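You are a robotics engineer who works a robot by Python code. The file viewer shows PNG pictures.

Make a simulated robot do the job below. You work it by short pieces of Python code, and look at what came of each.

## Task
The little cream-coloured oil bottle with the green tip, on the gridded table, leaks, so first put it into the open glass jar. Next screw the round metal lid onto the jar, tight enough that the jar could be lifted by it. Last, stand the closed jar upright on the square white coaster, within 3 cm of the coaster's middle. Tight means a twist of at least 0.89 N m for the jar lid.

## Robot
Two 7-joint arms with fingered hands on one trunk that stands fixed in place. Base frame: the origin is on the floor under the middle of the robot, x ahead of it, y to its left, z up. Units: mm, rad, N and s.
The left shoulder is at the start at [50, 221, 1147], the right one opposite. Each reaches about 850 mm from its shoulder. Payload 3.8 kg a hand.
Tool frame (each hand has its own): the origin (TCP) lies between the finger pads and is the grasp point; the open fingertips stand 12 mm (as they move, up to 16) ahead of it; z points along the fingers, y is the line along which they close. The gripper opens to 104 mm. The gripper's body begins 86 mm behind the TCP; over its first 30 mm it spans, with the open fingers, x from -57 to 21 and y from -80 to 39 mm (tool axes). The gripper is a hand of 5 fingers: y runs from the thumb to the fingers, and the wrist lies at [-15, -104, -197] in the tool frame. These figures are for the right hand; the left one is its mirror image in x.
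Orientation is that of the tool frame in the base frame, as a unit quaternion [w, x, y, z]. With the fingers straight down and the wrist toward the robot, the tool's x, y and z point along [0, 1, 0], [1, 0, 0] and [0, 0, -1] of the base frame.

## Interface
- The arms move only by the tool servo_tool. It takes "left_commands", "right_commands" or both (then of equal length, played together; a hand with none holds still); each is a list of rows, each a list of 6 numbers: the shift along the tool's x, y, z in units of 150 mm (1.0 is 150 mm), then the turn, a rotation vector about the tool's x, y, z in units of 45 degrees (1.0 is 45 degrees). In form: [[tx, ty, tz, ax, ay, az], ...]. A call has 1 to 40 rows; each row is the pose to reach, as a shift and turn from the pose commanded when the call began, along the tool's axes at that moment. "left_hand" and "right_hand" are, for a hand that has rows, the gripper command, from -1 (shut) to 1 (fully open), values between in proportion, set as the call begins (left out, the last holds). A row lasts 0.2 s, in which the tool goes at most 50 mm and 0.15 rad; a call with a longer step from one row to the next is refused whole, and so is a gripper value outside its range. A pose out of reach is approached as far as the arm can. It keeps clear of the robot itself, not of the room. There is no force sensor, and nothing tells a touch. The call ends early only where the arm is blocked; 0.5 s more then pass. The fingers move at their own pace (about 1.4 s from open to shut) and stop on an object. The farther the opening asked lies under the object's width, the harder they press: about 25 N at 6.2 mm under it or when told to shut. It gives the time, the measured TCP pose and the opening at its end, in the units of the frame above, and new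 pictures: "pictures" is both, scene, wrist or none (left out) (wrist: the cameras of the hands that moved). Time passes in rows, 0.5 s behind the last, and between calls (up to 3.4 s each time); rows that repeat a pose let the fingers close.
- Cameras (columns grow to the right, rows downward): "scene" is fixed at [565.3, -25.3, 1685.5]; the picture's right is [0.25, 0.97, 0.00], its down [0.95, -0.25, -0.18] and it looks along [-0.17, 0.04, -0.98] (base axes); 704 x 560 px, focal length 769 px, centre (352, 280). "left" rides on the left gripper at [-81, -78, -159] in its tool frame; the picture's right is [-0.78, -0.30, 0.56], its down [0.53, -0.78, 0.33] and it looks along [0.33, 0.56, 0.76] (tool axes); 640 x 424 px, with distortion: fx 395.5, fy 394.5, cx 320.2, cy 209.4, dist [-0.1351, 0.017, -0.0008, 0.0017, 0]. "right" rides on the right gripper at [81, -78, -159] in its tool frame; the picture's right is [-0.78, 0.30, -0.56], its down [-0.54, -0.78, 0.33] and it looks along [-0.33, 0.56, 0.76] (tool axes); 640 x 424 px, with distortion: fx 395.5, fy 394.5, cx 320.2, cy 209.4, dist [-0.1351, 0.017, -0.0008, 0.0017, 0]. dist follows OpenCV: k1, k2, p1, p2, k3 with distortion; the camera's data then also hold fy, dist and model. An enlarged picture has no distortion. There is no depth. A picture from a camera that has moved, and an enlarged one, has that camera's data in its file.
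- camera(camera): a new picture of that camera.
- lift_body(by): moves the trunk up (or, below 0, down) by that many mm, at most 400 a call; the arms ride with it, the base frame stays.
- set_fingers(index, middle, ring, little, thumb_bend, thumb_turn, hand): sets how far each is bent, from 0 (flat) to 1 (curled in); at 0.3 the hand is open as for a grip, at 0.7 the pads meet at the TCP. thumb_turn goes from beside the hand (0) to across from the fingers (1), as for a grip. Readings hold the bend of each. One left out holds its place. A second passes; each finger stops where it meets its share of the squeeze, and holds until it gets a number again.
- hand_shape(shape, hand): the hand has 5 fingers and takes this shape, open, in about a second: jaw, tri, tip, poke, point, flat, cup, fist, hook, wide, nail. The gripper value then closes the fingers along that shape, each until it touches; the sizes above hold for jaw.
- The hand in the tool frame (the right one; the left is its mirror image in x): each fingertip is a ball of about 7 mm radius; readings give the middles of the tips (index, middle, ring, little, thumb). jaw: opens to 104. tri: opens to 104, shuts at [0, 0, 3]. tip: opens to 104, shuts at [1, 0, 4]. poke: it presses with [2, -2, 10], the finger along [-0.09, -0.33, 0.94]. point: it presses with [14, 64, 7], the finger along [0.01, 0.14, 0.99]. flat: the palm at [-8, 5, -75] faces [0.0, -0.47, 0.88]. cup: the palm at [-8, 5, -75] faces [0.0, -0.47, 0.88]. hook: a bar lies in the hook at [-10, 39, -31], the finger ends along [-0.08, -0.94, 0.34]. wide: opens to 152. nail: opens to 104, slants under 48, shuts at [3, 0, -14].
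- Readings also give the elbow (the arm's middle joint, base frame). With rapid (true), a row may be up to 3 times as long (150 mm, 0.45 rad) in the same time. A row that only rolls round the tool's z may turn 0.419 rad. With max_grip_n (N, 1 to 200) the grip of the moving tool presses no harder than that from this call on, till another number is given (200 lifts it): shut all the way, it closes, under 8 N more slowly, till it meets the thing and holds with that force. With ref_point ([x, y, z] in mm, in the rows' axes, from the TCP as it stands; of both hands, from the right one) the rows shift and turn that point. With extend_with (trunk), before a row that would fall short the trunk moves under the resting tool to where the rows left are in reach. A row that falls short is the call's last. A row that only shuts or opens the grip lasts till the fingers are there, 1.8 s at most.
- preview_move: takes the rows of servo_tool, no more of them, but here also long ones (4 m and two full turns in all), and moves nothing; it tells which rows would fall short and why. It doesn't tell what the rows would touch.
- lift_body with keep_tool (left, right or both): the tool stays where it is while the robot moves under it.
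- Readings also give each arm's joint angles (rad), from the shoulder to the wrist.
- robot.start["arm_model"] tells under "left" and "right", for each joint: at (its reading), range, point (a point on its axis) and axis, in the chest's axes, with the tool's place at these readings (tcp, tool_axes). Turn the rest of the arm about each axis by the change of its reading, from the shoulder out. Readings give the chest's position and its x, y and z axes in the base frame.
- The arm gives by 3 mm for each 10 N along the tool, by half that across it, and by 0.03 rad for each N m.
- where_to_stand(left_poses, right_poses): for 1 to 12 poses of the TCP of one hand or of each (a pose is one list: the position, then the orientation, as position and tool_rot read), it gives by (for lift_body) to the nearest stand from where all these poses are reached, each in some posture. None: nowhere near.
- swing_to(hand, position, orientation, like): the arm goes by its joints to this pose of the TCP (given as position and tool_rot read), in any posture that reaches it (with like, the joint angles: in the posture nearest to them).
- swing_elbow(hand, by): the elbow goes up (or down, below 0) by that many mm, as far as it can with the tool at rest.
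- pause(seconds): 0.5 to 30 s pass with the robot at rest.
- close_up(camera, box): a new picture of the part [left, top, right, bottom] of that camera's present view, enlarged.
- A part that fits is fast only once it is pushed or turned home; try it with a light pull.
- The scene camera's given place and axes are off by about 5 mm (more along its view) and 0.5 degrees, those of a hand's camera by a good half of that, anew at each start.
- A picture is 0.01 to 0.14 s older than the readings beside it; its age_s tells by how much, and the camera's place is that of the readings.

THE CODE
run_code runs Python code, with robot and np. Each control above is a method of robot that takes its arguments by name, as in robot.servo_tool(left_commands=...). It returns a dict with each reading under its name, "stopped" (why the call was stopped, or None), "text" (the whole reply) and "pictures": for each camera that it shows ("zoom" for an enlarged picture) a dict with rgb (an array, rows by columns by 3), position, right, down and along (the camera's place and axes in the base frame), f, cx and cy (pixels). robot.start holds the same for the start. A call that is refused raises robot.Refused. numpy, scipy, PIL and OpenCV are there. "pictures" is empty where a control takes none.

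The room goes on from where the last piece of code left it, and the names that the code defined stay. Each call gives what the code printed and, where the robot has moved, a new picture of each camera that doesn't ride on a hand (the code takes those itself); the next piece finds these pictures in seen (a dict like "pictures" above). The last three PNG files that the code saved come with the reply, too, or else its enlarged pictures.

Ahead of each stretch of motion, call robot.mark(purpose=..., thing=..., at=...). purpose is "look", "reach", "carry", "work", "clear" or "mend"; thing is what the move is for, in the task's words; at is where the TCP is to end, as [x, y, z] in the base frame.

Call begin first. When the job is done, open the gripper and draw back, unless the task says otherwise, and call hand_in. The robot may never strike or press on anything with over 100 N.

Request:
begin()

```text
The code runs in /workdir/runs/start0.
time_s: 0.0
left_position: [518.5, 198.4, 1113.9]
left_tool_rot: [0.0, 0.707, 0.707, 0.0]
left_grip_width: 103.9
left_shape: jaw
left_bend: [0.3, 0.3, 0.3, 0.3, 0.3, 0.97]
left_fingertips: [[-6.1, 57.7, 3.0], [10.9, 59.3, 3.8], [27.6, 59.7, -0.3], [42.3, 57.1, -18.7], [0.0, -59.0, 2.2]]
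left_joint angles: [1.243, 0.616, -0.454, 1.944, 0.815, -2.009, 0.644]
left_elbow: [283.1, 377.5, 1058.2]
right_position: [453.3, -202.1, 1120.9]
right_tool_rot: [0.0, 0.707, 0.707, 0.0]
right_grip_width: 103.7
right_shape: jaw
right_bend: [0.3, 0.3, 0.3, 0.3, 0.3, 0.97]
right_fingertips: [[5.9, 58.2, 2.2], [-10.4, 59.1, 4.2], [-28.7, 59.7, 0.4], [-42.7, 57.0, -18.9], [0.2, -58.9, 2.5]]
right_joint angles: [1.281, 0.829, -0.492, 2.166, 1.077, -2.011, 0.846]
right_elbow: [249.8, -426.9, 1082.7]
trunk travel left (down, up): [-225.0, 231.0]
chest position: [10.2, 0.7, 1150.8]
chest axes: [[0.99, 0.0002, -0.1411], [-0.0002, 1.0, 0.0], [0.1411, 0.0, 0.99]]
at 0 s; pictures: scene
```

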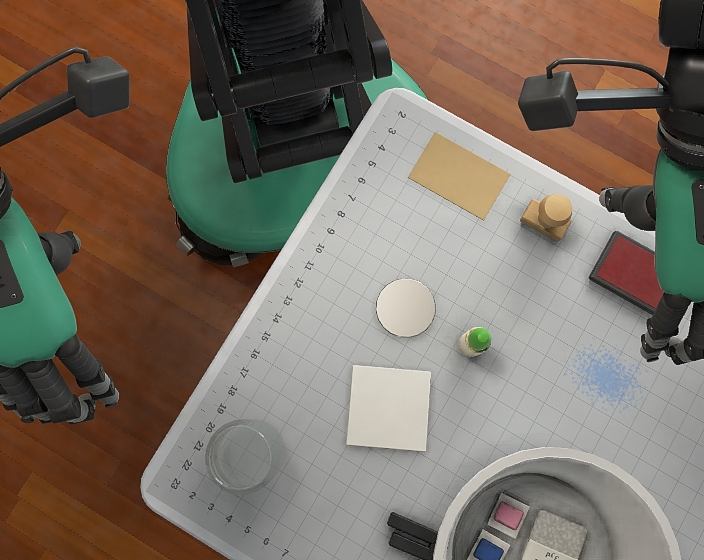

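```python
from PIL import Image
import json
print(robot.start.keys())
print(robot.start['text'])
print(json.dumps(robot.start['arm_model'],default=str))
def sv(p,name):
    Image.fromarray(np.array(p['rgb']).astype('uint8')).save(name)
L=robot.camera(camera='left'); R=robot.camera(camera='right')
for k,r in (('left',L),('right',R)):
    p=r['pictures'][k]
    print({a:b for a,b in p.items() if a!='rgb'})
    sv(p,k+'.png')
S=robot.start['pictures']['scene']
print({a:b for a,b in S.items() if a!='rgb'})
z=robot.close_up(camera='scene',box=[180,240,520,510])
print({a:b for a,b in z['pictures']['zoom'].items() if a!='rgb'})
sv(z['pictures']['zoom'],'z.png')
```

```text
dict_keys(['stopped', 'text', 'time_s', 'left_position', 'left_tool_rot', 'left_grip_width', 'left_shape', 'left_bend', 'left_fingertips', 'left_joint angles', 'left_elbow', 'right_position', 'right_tool_rot', 'right_grip_width', 'right_shape', 'right_bend', 'right_fingertips', 'right_joint angles', 'right_elbow', 'trunk travel left (down, up)', 'chest position', 'chest axes', 'pictures', 'arm_model'])
time_s: 0.0
left_position: [518.5, 198.4, 1113.9]
left_tool_rot: [0.0, 0.707, 0.707, 0.0]
left_grip_width: 103.9
left_shape: jaw
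left_bend: [0.3, 0.3, 0.3, 0.3, 0.3, 0.97]
left_fingertips: [[-6.1, 57.7, 3.0], [10.9, 59.3, 3.8], [27.6, 59.7, -0.3], [42.3, 57.1, -18.7], [0.0, -59.0, 2.2]]
left_joint angles: [1.243, 0.616, -0.454, 1.944, 0.815, -2.009, 0.644]
left_elbow: [283.1, 377.5, 1058.2]
right_position: [453.3, -202.1, 1120.9]
right_tool_rot: [0.0, 0.707, 0.707, 0.0]
right_grip_width: 103.7
right_shape: jaw
right_bend: [0.3, 0.3, 0.3, 0.3, 0.3, 0.97]
right_fingertips: [[5.9, 58.2, 2.2], [-10.4, 59.1, 4.2], [-28.7, 59.7, 0.4], [-42.7, 57.0, -18.9], [0.2, -58.9, 2.5]]
right_joint angles: [1.281, 0.829, -0.492, 2.166, 1.077, -2.011, 0.846]
right_elbow: [249.8, -426.9, 1082.7]
trunk travel left (down, up): [-225.0, 231.0]
chest position: [10.2, 0.7, 1150.8]
chest axes: [[0.99, 0.0002, -0.1411], [-0.0002, 1.0, 0.0], [0.1411, 0.0, 0.99]]
{"left": {"at": [1.24285, 0.61593, -0.45309, 1.94465, 0.81524, -2.00975, 0.64385], "range": [[-1.15192, 2.96706], [-0.40143, 2.56563], [-2.56563, 2.56563], [0.03491, 2.51327], [-2.86234, 2.86234], [-2.00713, 2.00713], [-3.00197, 3.00197]], "point": [[39.7, 152.1, 0.2], [39.7, 221.1, 0.2], [107.4, 271.7, -22.8], [281.0, 379.2, -53.7], [330.0, 334.2, 32.7], [376.8, 213.0, 213.9], [415.8, 213.0, 175.1]], "axis": [[0.0, -1.0, 0.0], [0.3218, 0.0, 0.9468], [-0.7728, -0.5777, 0.2626], [0.351, -0.7339, -0.5816], [-0.2099, 0.5436, -0.8127], [-0.4236, -0.7997, -0.4255], [-0.7085, -0.0003, 0.7057]], "slides": [false, false, false, false, false, false, false], "tcp": [508.0, 198.1, 33.4], "tool_axes": [[-0.0001, 1.0, 0.0003], [0.99, 0.0, 0.1411], [0.1411, 0.0003, -0.99]]}, "right": {"at": [1.28107, 0.82973, -0.49253, 2.16665, 1.07617, -2.0101, 0.84701], "range": [[-1.15192, 2.96706], [-0.40143, 2.56563], [-2.56563, 2.56563], [0.03491, 2.51327], [-2.86234, 2.86234], [-2.00713, 2.00713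], [-3.00197, 3.00197]], "point": [[39.7, -152.1, 0.2], [39.7, -221.1, 0.2], [96.3, -285.7, -16.7], [245.9, -427.1, -34.0], [284.3, -368.7, 49.7], [311.4, -217.4, 211.3], [350.4, -217.4, 172.5]], "axis": [[0.0, -1.0, 0.0], [-0.2854, 0.0, -0.9584], [0.647, -0.7378, -0.1926], [-0.4881, -0.5948, 0.6387], [0.1218, 0.6782, 0.7247], [0.529, -0.6621, 0.5308], [0.7084, 0.0, -0.7059]], "slides": [false, false, false, false, false, false, false], "tcp": [442.6, -202.4, 30.8], "tool_axes": [[-0.0002, 1.0, -0.0001], [0.99, 0.0002, 0.1409], [0.1409, -0.0001, -0.99]]}}
{'position': array([ 440. ,  116.1, 1273.5]), 'right': array([-0.2957, -0.7754, -0.5579]), 'down': array([-0.7769,  0.535 , -0.3319]), 'along': array([ 0.5558,  0.3354, -0.7607]), 'f': 395.5, 'cx': 320.2, 'cy': 209.4, 'fy': 394.5, 'dist': array([-0.1351,  0.017 , -0.0008,  0.0017,  0.    ]), 'model': 'radial', 'age_s': 0.035}
{'position': array([ 374.5, -121.1, 1279.5]), 'right': array([ 0.297 , -0.7762,  0.5562]), 'down': array([-0.7762, -0.5355, -0.3328]), 'along': array([ 0.5562, -0.3328, -0.7616]), 'f': 395.5, 'cx': 320.2, 'cy': 209.4, 'fy': 394.5, 'dist': array([-0.1351,  0.017 , -0.0008,  0.0017,  0.    ]), 'model': 'radial', 'age_s': 0.017}
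{'position': array([ 565.3,  -25.3, 1685.5]), 'right': array([0.254 , 0.9672, 0.    ]), 'down': array([ 0.9522, -0.2501, -0.1752]), 'along': array([-0.1695,  0.0445, -0.9845]), 'f': 769.3, 'cx': 352.0, 'cy': 280.0, 'age_s': 0.096}
{'position': array([ 565.3,  -25.3, 1685.5]), 'right': array([0.254 , 0.9672, 0.    ]), 'down': array([ 0.9522, -0.2501, -0.1752]), 'along': array([-0.1695,  0.0445, -0.9845]), 'f': 1592.9, 'cx': 356.1, 'cy': 83.3, 'age_s': 0.096}
at 0 s; pictures: left.png, right.png, z.png
```

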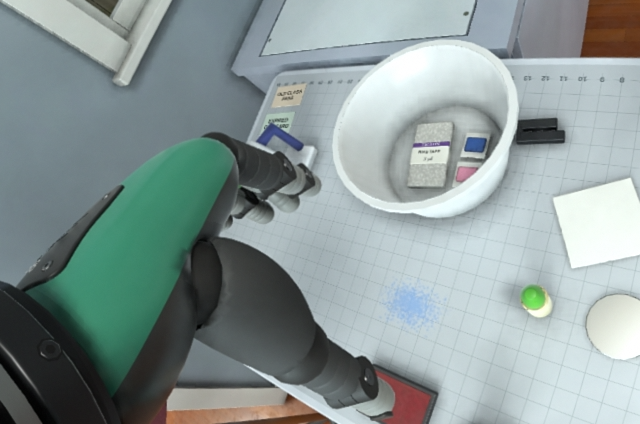

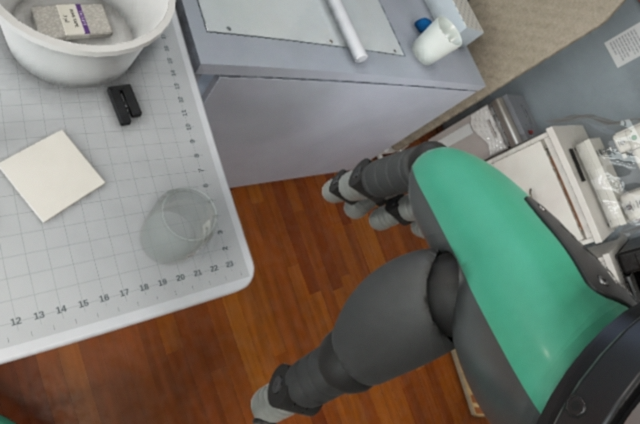

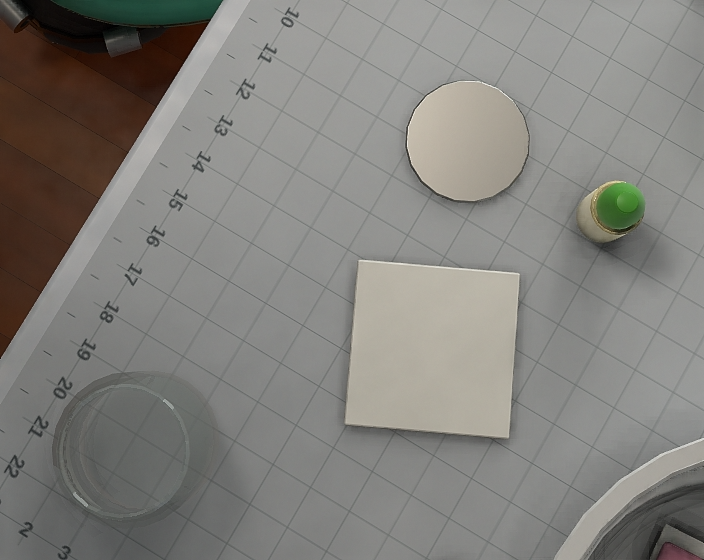

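```python
import cv2
from scipy.spatial.transform import Rotation as Rot
def zoom(cam,box,name=None):
    p=robot.close_up(camera=cam,box=box)['pictures']['zoom']
    if name: sv(p,name)
    print(name,{a:b for a,b in p.items() if a!='rgb'},np.array(p['rgb']).shape)
    return p
def ray(p,u,v):
    if 'dist' in p and p['dist'] is not None and np.any(p['dist']):
        K=np.array([[p['f'],0,p['cx']],[0,p.get('fy',p['f']),p['cy']],[0,0,1.]])
        x,y=cv2.undistortPointsIter(np.array([[[u,v]]],float),K,np.array(p['dist']),None,None,(3,100,1e-9))[0,0]
    else:
        x=(u-p['cx'])/p['f']; y=(v-p['cy'])/p.get('fy',p['f'])
    d=x*np.array(p['right'])+y*np.array(p['down'])+np.array(p['along'])
    return np.array(p['position'],float),d/np.linalg.norm(d)
def onz(p,u,v,z):
    o,d=ray(p,u,v); return o+d*(z-o[2])/d[2]
def tri(*obs):
    A=np.zeros((3,3));b=np.zeros(3);rs=[]
    for p,u,v in obs:
        o,d=ray(p,u,v);M=np.eye(3)-np.outer(d,d);A+=M;b+=M@o;rs.append((o,M))
    X=np.linalg.solve(A,b)
    return X.round(1),[round(float(np.linalg.norm(M@(X-o))),1) for o,M in rs]
def proj(p,X):
    X=np.atleast_2d(np.array(X,float))-np.array(p['position'])
    M=np.array([p['right'],p['down'],p['along']]).T
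    c=X@np.linalg.inv(M).T
    x=c[:,0]/c[:,2];y=c[:,1]/c[:,2]
    if 'dist' in p and p['dist'] is not None:
        k1,k2,p1,p2,k3=p['dist'];r2=x*x+y*y;k=1+k1*r2+k2*r2**2+k3*r2**3
        x,y=x*k+2*p1*x*y+p2*(r2+2*x*x),y*k+p1*(r2+2*y*y)+2*p2*x*y
    return np.c_[x*p['f']+p['cx'],y*p.get('fy',p['f'])+p['cy']]
PL=L['pictures']['left'];PR=R['pictures']['right']
zj_s=zoom('scene',[185,405,305,505],'zj_s.png')
zj_r=zoom('right',[110,170,260,280],'zj_r.png')
zb_l=zoom('left',[490,255,640,375],'zb_l.png')
print(tri((S,353,365.5),(PR,43,222)))
print(tri((S,431.5,371.5),(PL,572,268)))
print(tri((S,426.5,450.5),(PL,553,197),(PR,62,130)))
print(tri((S,346.5,444.5),(PL,631,178),(PR,105,182)))
```

```text
zj_s.png {'position': array([ 565.3,  -25.3, 1685.5]), 'right': array([0.254 , 0.9672, 0.    ]), 'down': array([ 0.9522, -0.2501, -0.1752]), 'along': array([-0.1695,  0.0445, -0.9845]), 'f': 4308.0, 'cx': 951.2, 'cy': -700.0, 'age_s': 0.096} (560, 704, 3)
zj_r.png {'position': array([ 374.5, -121.1, 1279.5]), 'right': array([ 0.297 , -0.7762,  0.5562]), 'down': array([-0.7762, -0.5355, -0.3328]), 'along': array([ 0.5562, -0.3328, -0.7616]), 'f': 1445.6, 'cx': 833.8, 'cy': 150.4, 'age_s': 0.017} (422, 640, 3)
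zb_l.png {'position': array([ 440. ,  116.1, 1273.5]), 'right': array([-0.2957, -0.7754, -0.5579]), 'down': array([-0.7769,  0.535 , -0.3319]), 'along': array([ 0.5558,  0.3354, -0.7607]), 'f': 1170.3, 'cx': -476.4, 'cy': -139.3, 'age_s': 0.035} (422, 640, 3)
(array([508. , -11.9, 746.7]), [3.9, 3.9])
(array([536.9,  75.4, 786.9]), [2.4, 2.4])
(array([626.6,  43.1, 754.4]), [7.0, 3.8, 4.4])
(array([595.6, -44.1, 755.8]), [4.4, 2.1, 3.3])
at 0 s; pictures: zj_s.png, zj_r.png, zb_l.png
```

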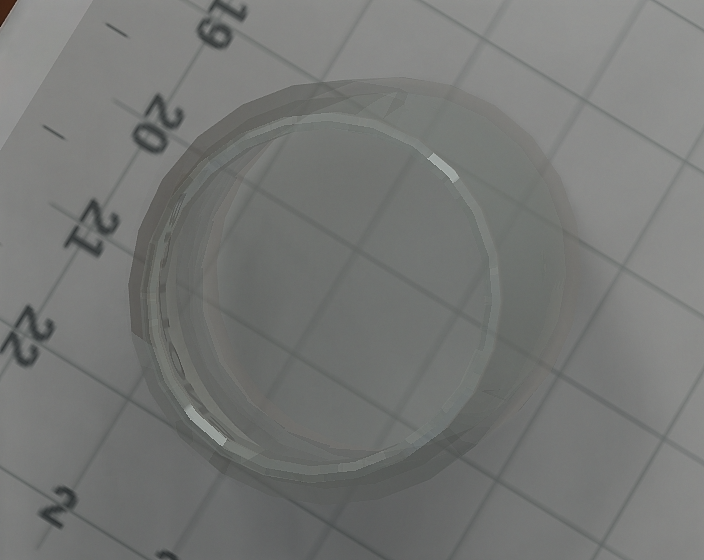

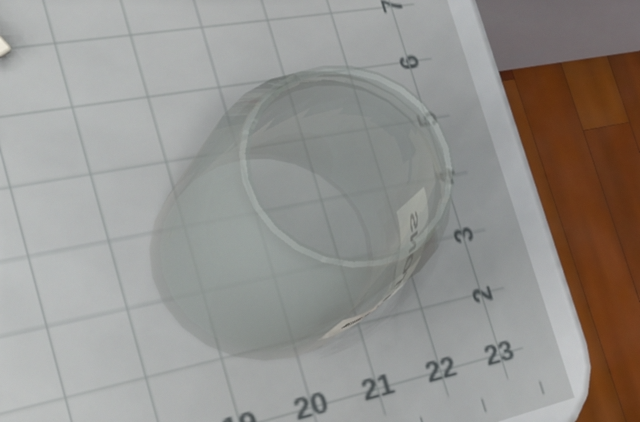

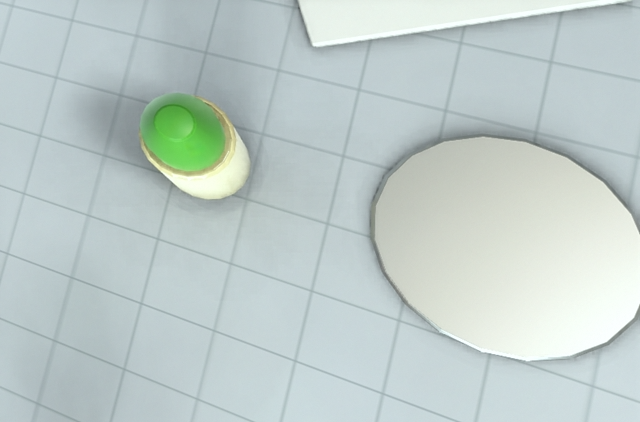

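```python
zc_s=zoom('scene',[325,355,450,455],'zc_s.png')
zc_r=zoom('right',[0,120,170,232],'zc_r.png')
zc_l=zoom('left',[490,170,640,280],'zc_l.png')
```

```text
zc_s.png {'position': array([ 565.3,  -25.3, 1685.5]), 'right': array([0.254 , 0.9672, 0.    ]), 'down': array([ 0.9522, -0.2501, -0.1752]), 'along': array([-0.1695,  0.0445, -0.9845]), 'f': 4308.0, 'cx': 153.2, 'cy': -420.0, 'age_s': 0.096} (560, 704, 3)
zc_r.png {'position': array([ 374.5, -121.1, 1279.5]), 'right': array([ 0.297 , -0.7762,  0.5562]), 'down': array([-0.7762, -0.5355, -0.3328]), 'along': array([ 0.5562, -0.3328, -0.7616]), 'f': 1224.1, 'cx': 1115.6, 'cy': 327.0, 'age_s': 0.017} (422, 640, 3)
zc_l.png {'position': array([ 440. ,  116.1, 1273.5]), 'right': array([-0.2957, -0.7754, -0.5579]), 'down': array([-0.7769,  0.535 , -0.3319]), 'along': array([ 0.5558,  0.3354, -0.7607]), 'f': 1368.1, 'cx': -593.5, 'cy': 149.7, 'age_s': 0.035} (422, 640, 3)
at 0 s; pictures: zc_s.png, zc_r.png, zc_l.png
```

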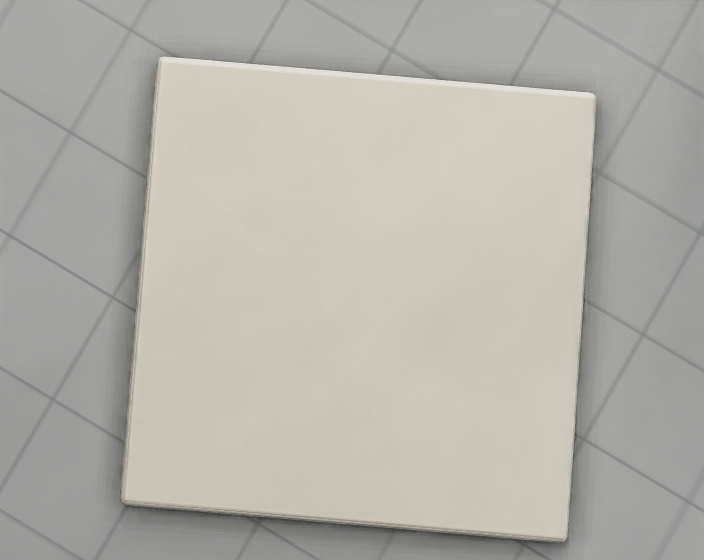

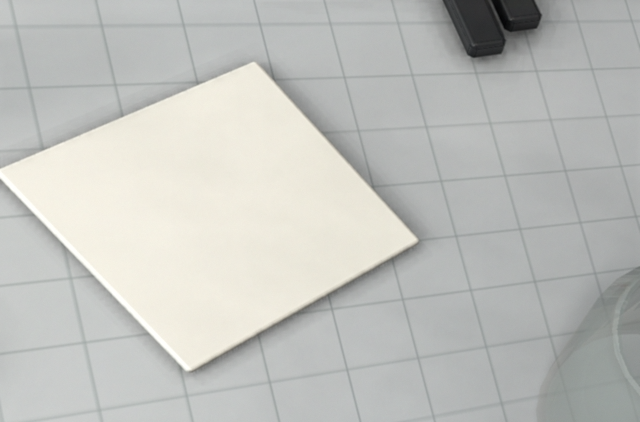

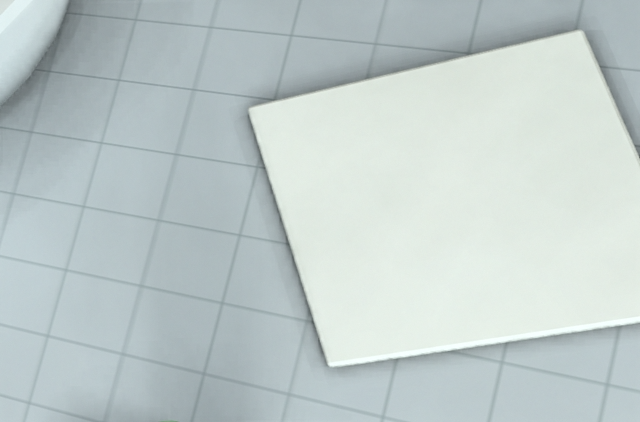

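```python
print(tri((zc_s,159,58),(zc_r,189,369)))
print(tri((zc_s,596,95),(zc_r,-2,172),(zc_l,329,362)), tri((zc_r,-2,172),(zc_l,329,362)))
print(tri((zc_s,567,539),(zc_r,256,62),(zc_l,249,108)), tri((zc_r,256,62),(zc_l,249,108)))
print(tri((zc_s,122,502),(zc_r,418,239),(zc_l,582,31)), tri((zc_r,418,239),(zc_l,582,31)))
def rect(p,z,x0=250,x1=800,y0=-300,y1=350,s=1.5):
    xs=np.arange(x0,x1,1/s);ys=np.arange(y0,y1,1/s)
    Y,X=np.meshgrid(ys,xs)
    uv=proj(p,np.c_[X.ravel(),Y.ravel(),np.full(X.size,z)]).astype('float32')
    return cv2.remap(np.array(p['rgb']).astype('uint8'),uv[:,0].reshape(X.shape),uv[:,1].reshape(X.shape),cv2.INTER_CUBIC)
for n,p in (('s',S),('l',PL),('r',PR)):
    Image.fromarray(rect(p,752)).save('rect_%s.png'%n)
```

```text
(array([508.1, -12.1, 748. ]), [4.3, 4.3])
(array([540. ,  73.4, 753.9]), [7.2, 4.3, 4.2]) (array([542.3,  70.5, 748.7]), [1.9, 1.9])
(array([627.4,  43.2, 752.2]), [6.1, 3.9, 3.0]) (array([629.7,  40.3, 747.7]), [1.2, 1.2])
(array([595.9, -44.1, 754.8]), [4.4, 3.4, 2.3]) (array([598.6, -46.9, 748.9]), [1.3, 1.3])
at 0 s; pictures: rect_s.png, rect_l.png, rect_r.png
```

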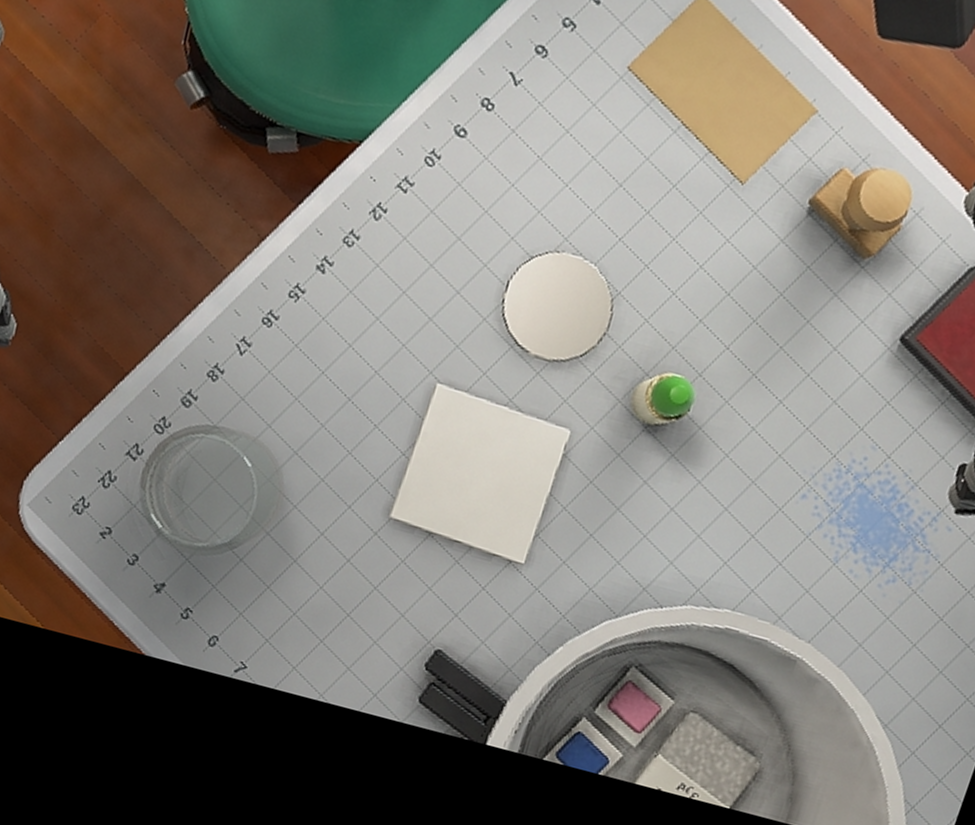

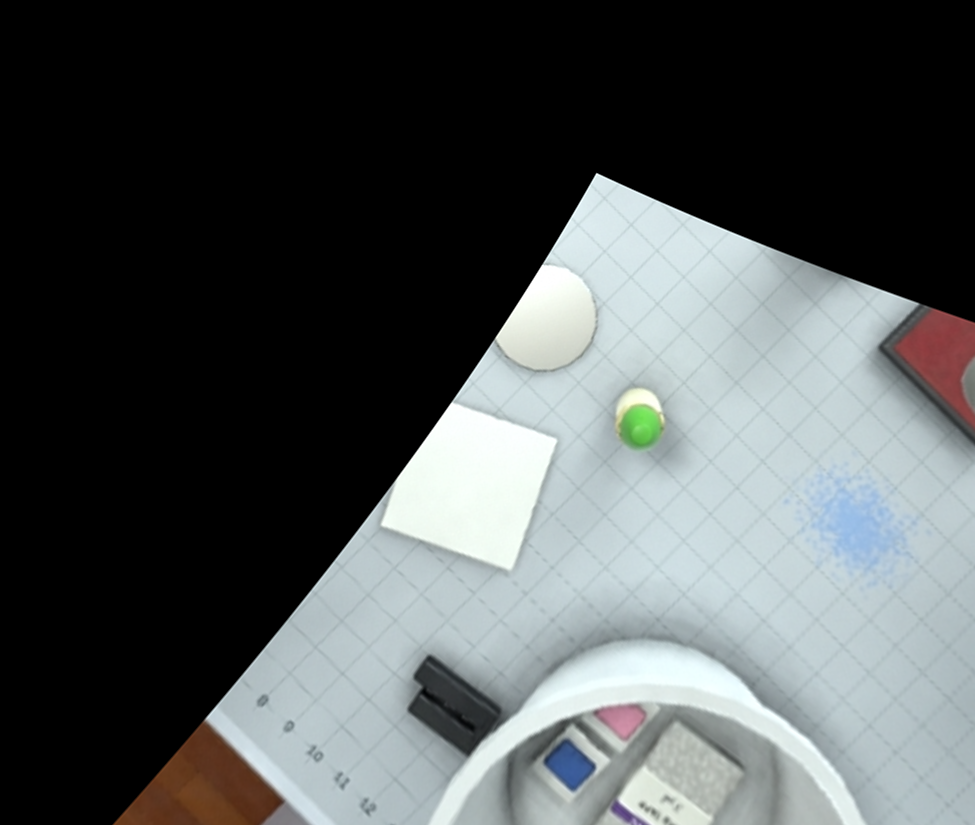

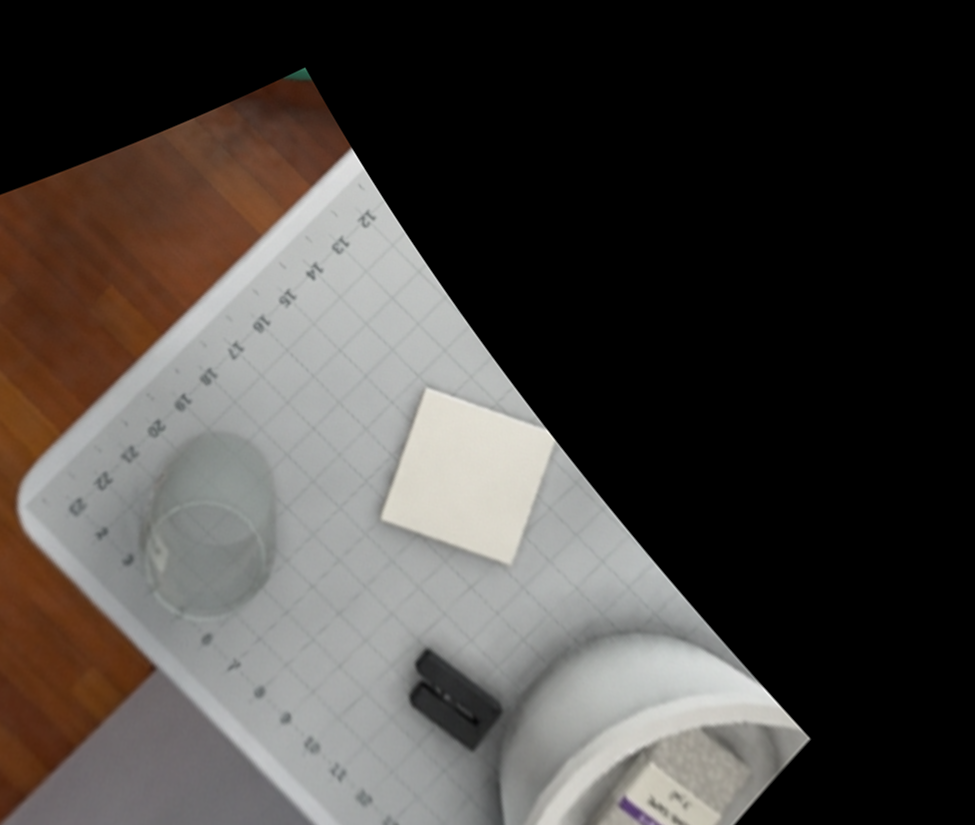

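```python
from scipy import ndimage as ndi
from scipy.optimize import least_squares
def crossings(p,z,s=2.0,x0=250,x1=800,y0=-300,y1=350,ang=None,thr=0.35):
    im=rect(p,z,x0,x1,y0,y1,s).astype(float); g=im.mean(2)
    sat=im.max(2)-im.min(2)
    hp=(ndi.median_filter(g,size=13)-g)
    hp=ndi.gaussian_filter(hp,1.0)
    def linek(a,Ln=int(16*s)):
        yy,xx=np.mgrid[-Ln:Ln+1,-Ln:Ln+1].astype(float)
        t=xx*np.cos(a)+yy*np.sin(a); n=-xx*np.sin(a)+yy*np.cos(a)
        k=np.exp(-n**2/2/1.2**2)*(np.abs(t)<Ln*0.9); return k/k.sum()
    hp=np.clip(hp,-5,25)
    a=cv2.filter2D(hp,-1,linek(ang)); b=cv2.filter2D(hp,-1,linek(ang+np.pi/2))
    c=np.minimum(a,b); sm=a+b
    ok=(g>90)&(sat<35)
    ok=ndi.binary_erosion(ok,iterations=int(9*s))
    mx=(sm==ndi.maximum_filter(sm,size=int(10*s)))&ok&(c>1.0)&(c>0.3*np.maximum(a,b))
    pts=[]
    for r,cc in zip(*np.nonzero(mx)):
        w=sm[r-1:r+2,cc-1:cc+2]
        if w.shape!=(3,3): continue
        dr=0.5*(w[0,1]-w[2,1])/(w[0,1]-2*w[1,1]+w[2,1]); dc=0.5*(w[1,0]-w[1,2])/(w[1,0]-2*w[1,1]+w[1,2])
        pts.append([x0+(r+dr)/s,y0+(cc+dc)/s,z])
    return np.array(pts),im
ang=np.radians(46.5)
cr={}
for n,p in (('s',S),('l',PL),('r',PR)):
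    pts,im=crossings(p,745,ang=ang); cr[n]=pts
    im=im.astype('uint8').copy()
    for X in pts: cv2.circle(im,(int((X[1]+300)*2),int((X[0]-250)*2)),4,(255,0,0),1)
    Image.fromarray(im).save('rect_%s.png'%n)
    best=[]
    for a in np.radians(np.arange(0,180,0.1)):
        t=pts[:,0]*np.cos(a)+pts[:,1]*np.sin(a)
        for sp in np.arange(20,28,0.05):
            c=np.exp(2j*np.pi*t/sp).mean(); best.append((abs(c),np.degrees(a),sp,np.angle(c)/2/np.pi*sp))
    best=np.array(best)
    b1=best[best[:,1]<90];b2=best[best[:,1]>=90]
    print(n,len(pts),b1[b1[:,0].argmax()],b2[b2[:,0].argmax()])
```

```text
s 391 [  0.21025493  44.6         25.45       -10.16146371] [  0.18588684 134.6         25.6         -0.36843786]
l 198 [  0.71631006  45.1         25.2        -11.00509205] [  0.69020917 135.          25.15         4.30584969]
r 140 [ 0.75835608 44.7        25.15       -8.63170893] [  0.73491216 134.6         25.1          9.73900725]
at 0 s; pictures: rect_s.png, rect_l.png, rect_r.png
```

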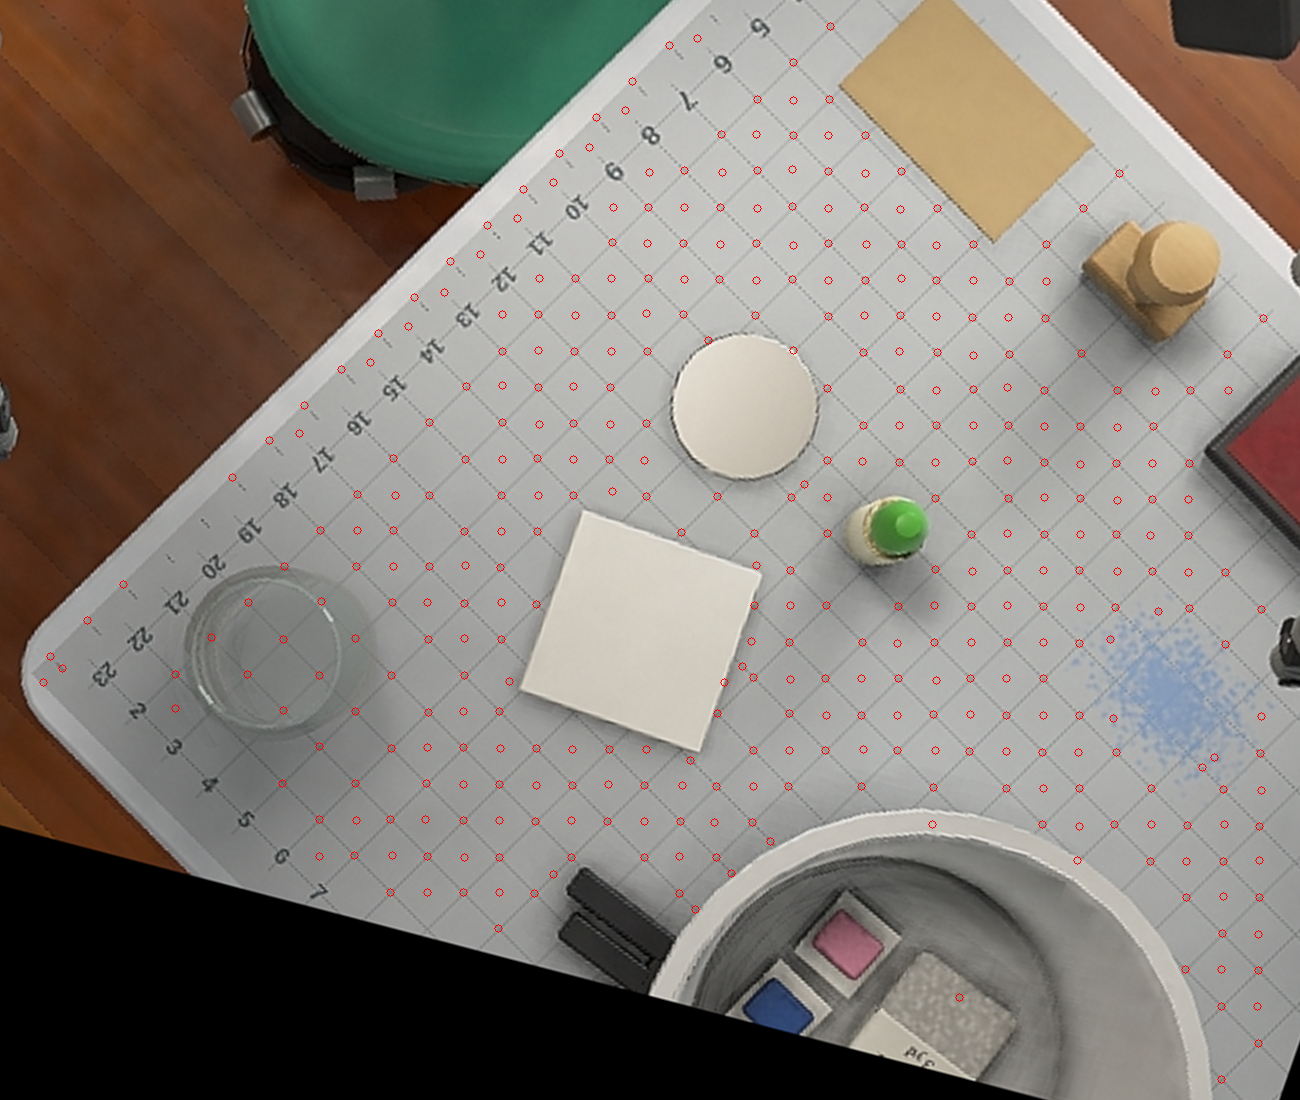

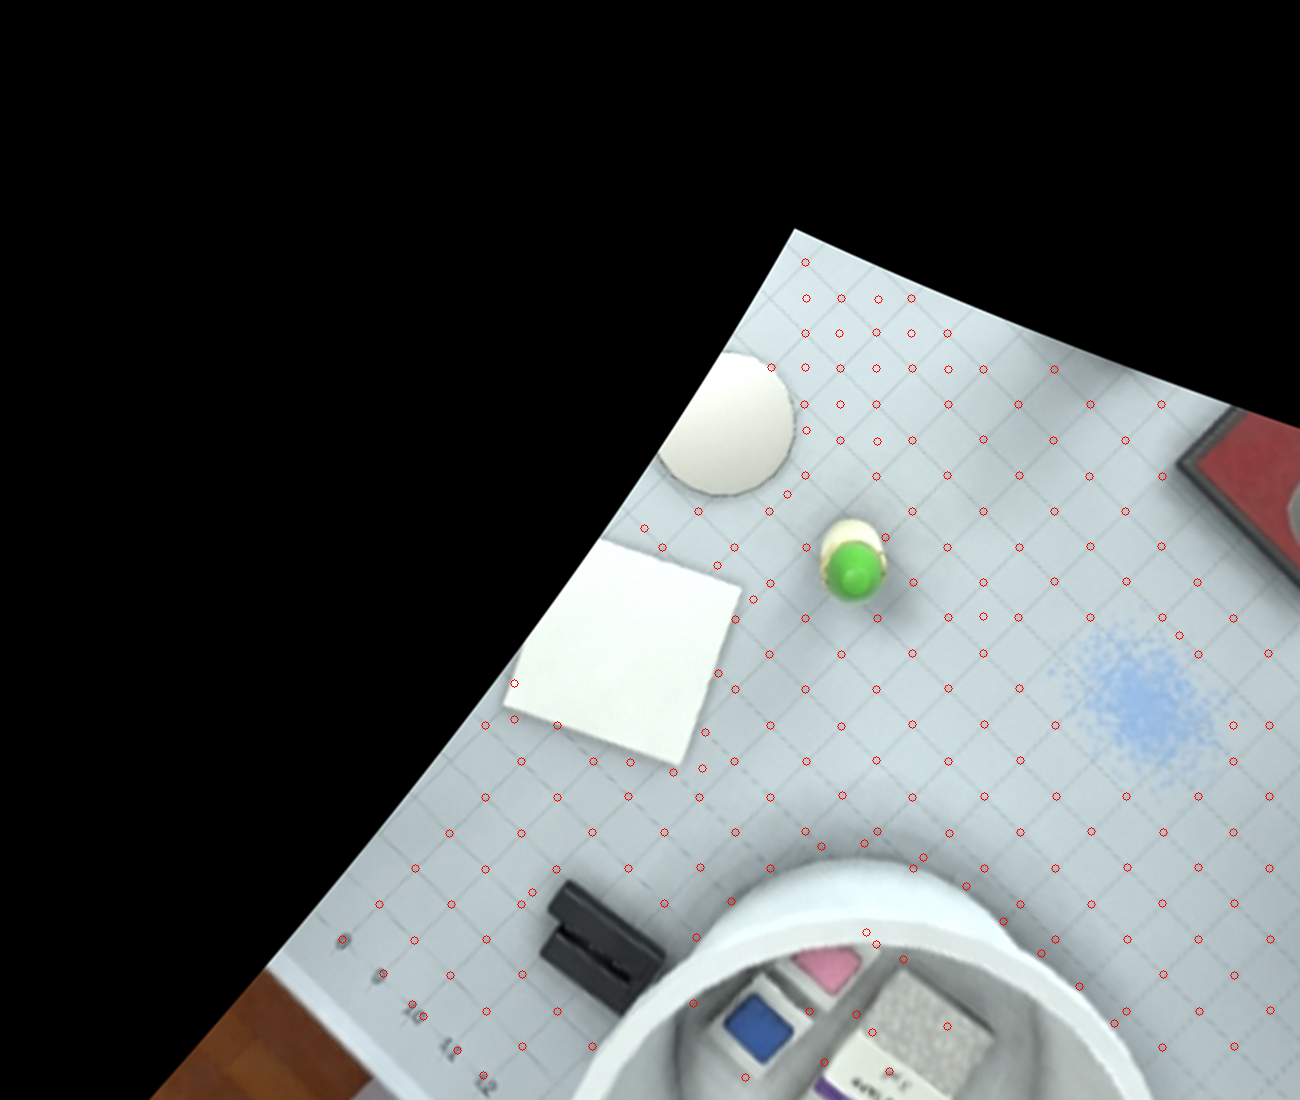

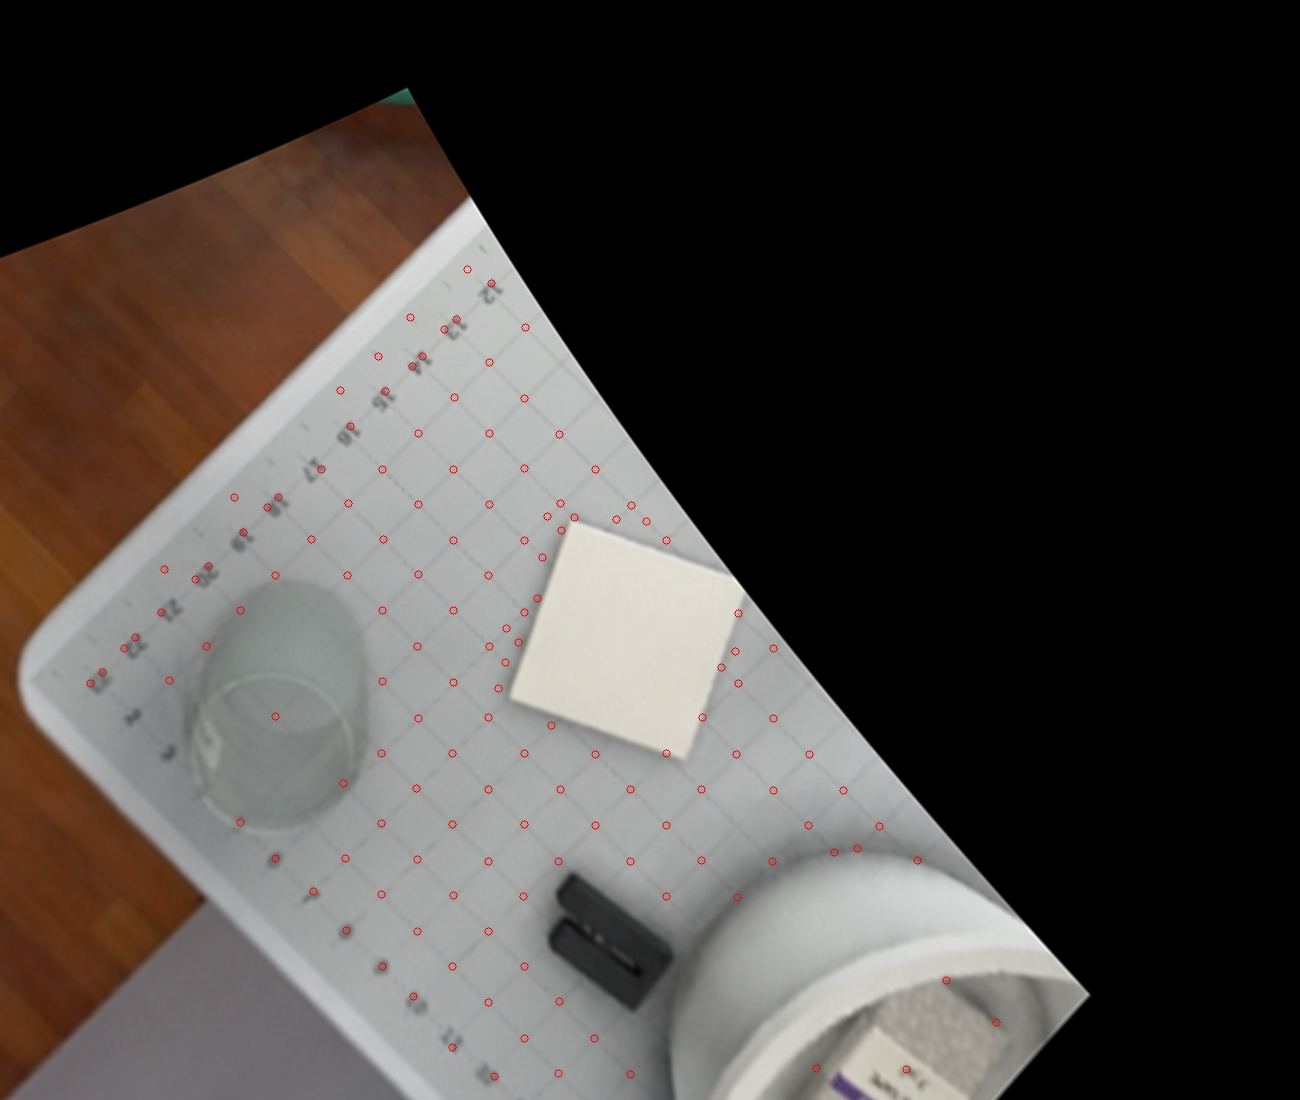

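```python
def corr(p,c,hand=False):
    # c: shift (camera axes, mm) and small turn (camera axes, rad)
    M=np.array([p['right'],p['down'],p['along']],float).T
    u,_,vt=np.linalg.svd(M);M=u@vt
    q=dict(p);q['position']=np.array(p['position'])+M@c[:3]
    M2=M@Rot.from_rotvec(c[3:6]).as_matrix()
    q['right'],q['down'],q['along']=M2.T
    return q
def lattice(pts,ref,sp,a):
    ref=np.array(ref,float)
    A=np.array([[np.cos(a),np.sin(a)],[-np.sin(a),np.cos(a)]]).T*sp
    H=np.c_[A,ref]
    for rad in (120,200,300,450,700,700):
        ij=np.linalg.solve(H[:,:2],(pts[:,:2]-H[:,2]).T).T
        r=np.round(ij);e=np.linalg.norm(ij-r,axis=1)*sp
        m=(e<(2.5 if rad<700 else 1.6))&(np.linalg.norm(pts[:,:2]-ref,axis=1)<rad)
        H=np.linalg.lstsq(np.c_[r[m],np.ones(m.sum())],pts[m,:2],rcond=None)[0].T
    return r[m],pts[m]
refs={'s':(499,711),'l':(485,725),'r':(488,717)}
obs=[]
for n,p in (('s',S),('l',PL),('r',PR)):
    ij,pp=lattice(cr[n],(250+refs[n][1]/2,-300+refs[n][0]/2),25.5 if n=='s' else 25.15,np.radians(44.8))
    obs.append((n,p,ij,proj(p,pp)));print(n,len(ij))
def gridpts(g,ij):
    x,y,z,a,sp=g
    return np.c_[x+sp*(ij[:,0]*np.cos(a)-ij[:,1]*np.sin(a)),y+sp*(ij[:,0]*np.sin(a)+ij[:,1]*np.cos(a)),np.full(len(ij),z)]
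def fitall(obs,spfix=None):
    def res(v):
        g=v[:5];C={'s':v[5:11],'l':v[11:17],'r':v[17:23]};o=[]
        for n,p,ij,uv in obs:
            o.append(((proj(corr(p,C[n]),gridpts(g,ij))-uv)/0.5).ravel())
        o.append(C['s']/np.array([3,3,7,.005,.005,.005]))
        for n in 'lr': o.append(C[n]/np.array([1.8,1.8,3,.003,.003,.003]))
        if spfix: o.append([(g[4]-spfix)/0.001])
        return np.concatenate(o)
    v0=np.r_[608,-56,745,np.radians(44.8),25.3,np.zeros(18)]
    r=least_squares(res,v0,x_scale='jac')
    cov=np.linalg.inv(r.jac.T@r.jac)
    print('cost',r.cost,'rms',np.sqrt(np.mean(r.fun**2))*0.5,'g',r.x[:5].round(3),'sd',np.sqrt(np.diag(cov))[:5].round(3))
    print(r.x[5:].reshape(3,6).round(4))
    return r.x
np.set_printoptions(suppress=True,linewidth=150)
v=fitall(obs);v254=fitall(obs,25.4);v25=fitall(obs,25.0)
```

```text
s 213
l 146
r 91
cost 57.366836404618645 rms 0.17676411852320834 g [609.137 -57.306 743.942   0.784  25.219] sd [2.512 1.463 5.953 0.002 0.246]
[[-2.5891  4.205  12.9487 -0.0037 -0.0054 -0.0043]
 [-1.0656  1.9675 -0.6113 -0.0008  0.0045  0.0028]
 [ 1.0749 -0.2454 -1.1662 -0.0013  0.0018 -0.0031]]
cost 57.63636211137409 rms 0.17708245208807874 g [610.62  -57.712 739.746   0.784  25.4  ] sd [1.503 1.358 1.714 0.002 0.001]
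[[-2.4739  4.7721 10.3433 -0.0039 -0.0054 -0.0043]
 [-1.5186  2.3018  0.0944 -0.0009  0.0044  0.0029]
 [ 1.4179  0.2952 -0.8259 -0.0015  0.002  -0.0033]]
cost 57.765136707783874 rms 0.177280165799658 g [607.337 -56.814 749.033   0.784  25.   ] sd [1.499 1.354 1.712 0.002 0.001]
[[-2.7304  3.5115 16.111  -0.0035 -0.0053 -0.0043]
 [-0.5123  1.5605 -1.4686 -0.0007  0.0047  0.0027]
 [ 0.6567 -0.9056 -1.5817 -0.001   0.0016 -0.0029]]
at 0 s; pictures: none, as the robot has not moved
```

```python
V=v254
def cS(p): return corr(p,V[5:11])
def cL(p): return corr(p,V[11:17])
def cR(p): return corr(p,V[17:23])
print(tri((cS(zc_s),159,58),(cR(zc_r),189,369)))
print(tri((cS(zc_s),596,95),(cR(zc_r),-2,172),(cL(zc_l),329,362)))
print(tri((cS(zc_s),567,539),(cR(zc_r),256,62),(cL(zc_l),249,108)))
print(tri((cS(zc_s),122,502),(cR(zc_r),418,239),(cL(zc_l),582,31)))
zb_s=zoom('scene',[440,312,515,372],'zb_s.png')
zl_s=zoom('scene',[360,270,455,345],'zl_s.png')
zb_l2=zoom('left',[500,275,575,325],'zb_l2.png')
```

```text
(array([510.9, -17.1, 741.2]), [0.2, 0.2])
(array([541.9,  71.2, 741.1]), [1.0, 0.4, 0.6])
(array([630.4,  40.4, 740.6]), [1.0, 0.7, 0.8])
(array([599.2, -48.3, 741.4]), [0.6, 0.5, 1.0])
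zb_s.png {'position': array([ 565.3,  -25.3, 1685.5]), 'right': array([0.254 , 0.9672, 0.    ]), 'down': array([ 0.9522, -0.2501, -0.1752]), 'along': array([-0.1695,  0.0445, -0.9845]), 'f': 7180.1, 'cx': -819.3, 'cy': -298.7, 'age_s': 0.096} (560, 704, 3)
zl_s.png {'position': array([ 565.3,  -25.3, 1685.5]), 'right': array([0.254 , 0.9672, 0.    ]), 'down': array([ 0.9522, -0.2501, -0.1752]), 'along': array([-0.1695,  0.0445, -0.9845]), 'f': 5700.9, 'cx': -59.3, 'cy': 76.2, 'age_s': 0.096} (560, 704, 3)
zb_l2.png {'position': array([ 440. ,  116.1, 1273.5]), 'right': array([-0.2957, -0.7754, -0.5579]), 'down': array([-0.7769,  0.535 , -0.3319]), 'along': array([ 0.5558,  0.3354, -0.7607]), 'f': 2867.0, 'cx': -1344.6, 'cy': -487.7, 'age_s': 0.035} (422, 640, 3)
at 0 s; pictures: zb_s.png, zl_s.png, zb_l2.png
```

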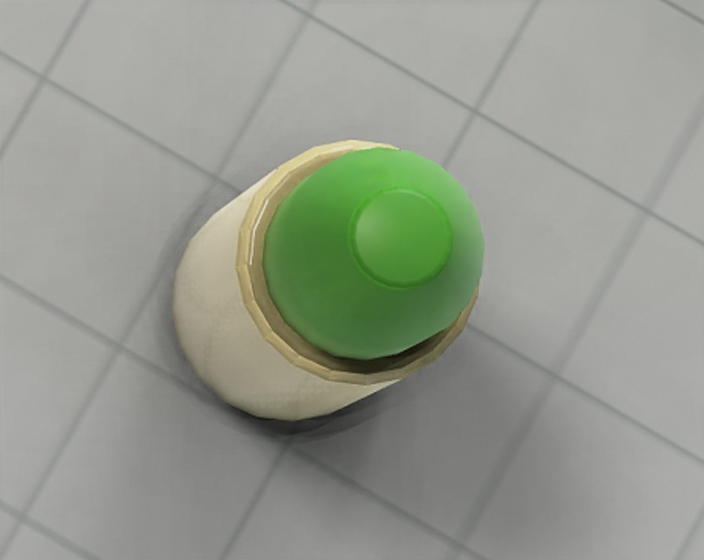

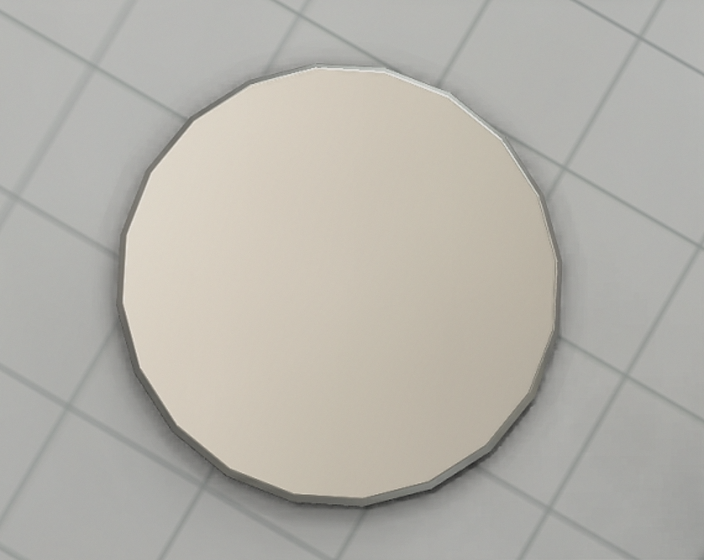

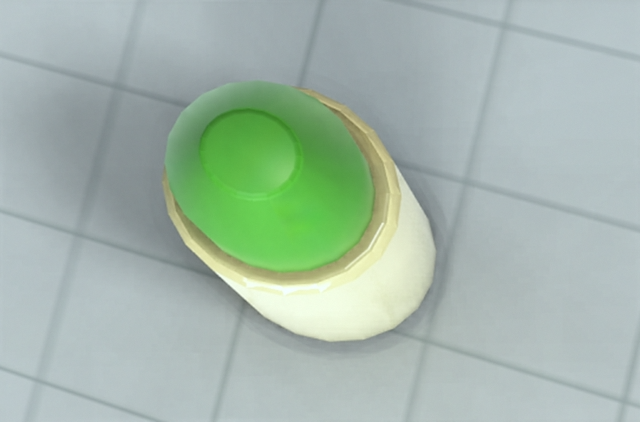

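```python
def fitcirc(views,x0,fixz=None):
    def res(v):
        z=fixz if fixz is not None else v[3]
        o=[]
        for p,pts in views:
            for u,w in pts:
                X=onz(p,u,w,z);o.append(np.hypot(X[0]-v[0],X[1]-v[1])-v[2])
        if fixz is not None:o.append(v[3]-fixz)
        return o
    r=least_squares(res,x0);print(r.x.round(1),'rms',np.sqrt(np.mean(r.fun**2)).round(2));return r.x
print('tip',tri((cS(zb_s),402,237),(cL(zb_l2),251,154)))
print('bottle ring');fitcirc([(cS(zb_s),[(350,140),(308,149),(273,172),(247,210),(236,265),(247,310),(283,353),(325,378),(372,384),(420,368),(460,335)]),(cL(zb_l2),[(310,89),(350,108),(380,143),(398,185),(398,222),(378,260),(330,289),(290,294),(245,289),(200,255),(170,215)])],[520,130,15,790])
print('bottle foot');fitcirc([(cS(zb_s),[(174,305),(181,345),(210,390),(250,413),(292,421),(325,415),(182,266)]),(cL(zb_l2),[(436,258),(430,290),(395,328),(360,339),(328,341),(295,333),(430,225)])],[520,130,15,745])
print('green base');fitcirc([(cS(zb_s),[(265,255),(275,300),(310,343),(365,359),(410,348),(280,205)]),(cL(zb_l2),[(373,195),(360,235),(325,265),(285,271),(240,260),(360,150)])],[520,130,15,790])
print('lid');fitcirc([(cS(zl_s),[(317,68),(385,71),(447,96),(502,139),(539,197),(556,262),(553,330),(526,393),(484,450),(428,485),(365,498),(297,494),(232,469),(179,426),(142,369),(123,303),(127,236),(151,173),(194,121),(252,85)]),(cL(zb_l),[(375,210),(388,177),(415,152),(442,141),(485,138),(530,143),(575,160),(610,187),(376,240),(388,275),(410,305),(445,333),(487,351),(530,358),(572,356),(607,342)])],[450,70,35,755])
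print('rim outer');fitcirc([(cS(zj_s),[(325,113),(383,122),(432,152),(459,176),(490,230),(501,290),(494,350),(468,405),(420,450),(360,474),(305,478),(255,465),(185,414),(155,355),(146,295),(155,235),(185,178),(250,128)]),(cR(zj_r),[(240,155),(246,122),(270,88),(305,70),(345,66),(385,77),(422,105),(446,142),(454,180),(445,218),(420,250),(365,267),(325,263),(285,243),(252,203)])],[570,-160,35,830])
print('jar foot');fitcirc([(cR(zj_r),[(151,245),(158,285),(180,322),(215,348),(260,359),(300,352),(160,208)]),(cS(zj_s),[(575,240),(570,200),(548,155),(500,108),(440,83),(568,320)])],[570,-160,40,745])
```

```text
tip (array([521.7, 127.3, 829. ]), [0.7, 0.7])
bottle ring
[521.8 127.1  14.9 798.5] rms 0.45
bottle foot
[521.6 127.3  15.8 745.3] rms 0.51
green base
[521.7 127.4  12.4 803.6] rms 0.43
lid
[458.5  62.8  35.9 741.1] rms 0.56
rim outer
[ 581.3 -159.1   33.9  841.2] rms 0.73
jar foot
[ 580.6 -159.3   40.   741.4] rms 0.47
at 0 s; pictures: none, as the robot has not moved
```

```python
def shift_between(base,zp):
    h,w=np.array(zp['rgb']).shape[:2]
    uu,vv=np.meshgrid(np.arange(w),np.arange(h))
    d=((uu.ravel()-zp['cx'])/zp['f'])[:,None]*zp['right']+((vv.ravel()-zp['cy'])/zp['f'])[:,None]*zp['down']+zp['along']
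    uv=proj(base,zp['position']+d*500).astype('float32')
    g=np.array(zp['rgb']).astype('float32').mean(2); g=ndi.gaussian_filter(g,3)
    B=np.array(base['rgb']).astype('float32').mean(2)
    ok=((uv[:,0]>3)&(uv[:,0]<B.shape[1]-4)&(uv[:,1]>3)&(uv[:,1]<B.shape[0]-4)).reshape(h,w)
    ok=ndi.binary_erosion(ok,iterations=8)
    from scipy.optimize import minimize
    def f(s):
        a=ndi.map_coordinates(B,[uv[:,1]+s[1],uv[:,0]+s[0]],order=1).reshape(h,w)
        a=ndi.gaussian_filter(a,2)
        return -np.corrcoef(a[ok],g[ok])[0,1]
    r=minimize(f,[0,0],method='Nelder-Mead',options=dict(initial_simplex=[[0,0],[-.5,0],[0,-.5]],xatol=0.02,fatol=1e-5));return r.x,r.fun
print(shift_between(S,zc_s),shift_between(S,zb_s))
print(shift_between(PL,zc_l),shift_between(PL,zb_l))
print(shift_between(PR,zc_r),shift_between(PR,zj_r))
zl_l=zoom('left',[555,285,640,370],'zl_l.png')
zl_s2=zoom('scene',[372,275,442,342],'zl_s2.png')
```

```text
(array([-0.34664667, -0.41467738]), np.float64(-0.9881746993026681)) (array([-0.29603815, -0.39742756]), np.float64(-0.9799561807178828))
(array([-0.45740986, -0.29471827]), np.float64(-0.9916785231915703)) (array([-0.26858234, -0.15034676]), np.float64(-0.9859972398525237))
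(array([-0.28739262, -0.25761271]), np.float64(-0.9950517919830866)) (array([-0.2668705 , -0.23494339]), np.float64(-0.9984598796664036))
zl_l.png {'position': array([ 440. ,  116.1, 1273.5]), 'right': array([-0.2957, -0.7754, -0.5579]), 'down': array([-0.7769,  0.535 , -0.3319]), 'along': array([ 0.5558,  0.3354, -0.7607]), 'f': 1615.0, 'cx': -927.7, 'cy': -327.9, 'age_s': 0.035} (422, 640, 3)
zl_s2.png {'position': array([ 565.3,  -25.3, 1685.5]), 'right': array([0.254 , 0.9672, 0.    ]), 'down': array([ 0.9522, -0.2501, -0.1752]), 'along': array([-0.1695,  0.0445, -0.9845]), 'f': 6429.9, 'cx': -107.7, 'cy': 41.8, 'age_s': 0.096} (560, 704, 3)
at 0 s; pictures: zl_l.png, zl_s2.png
```

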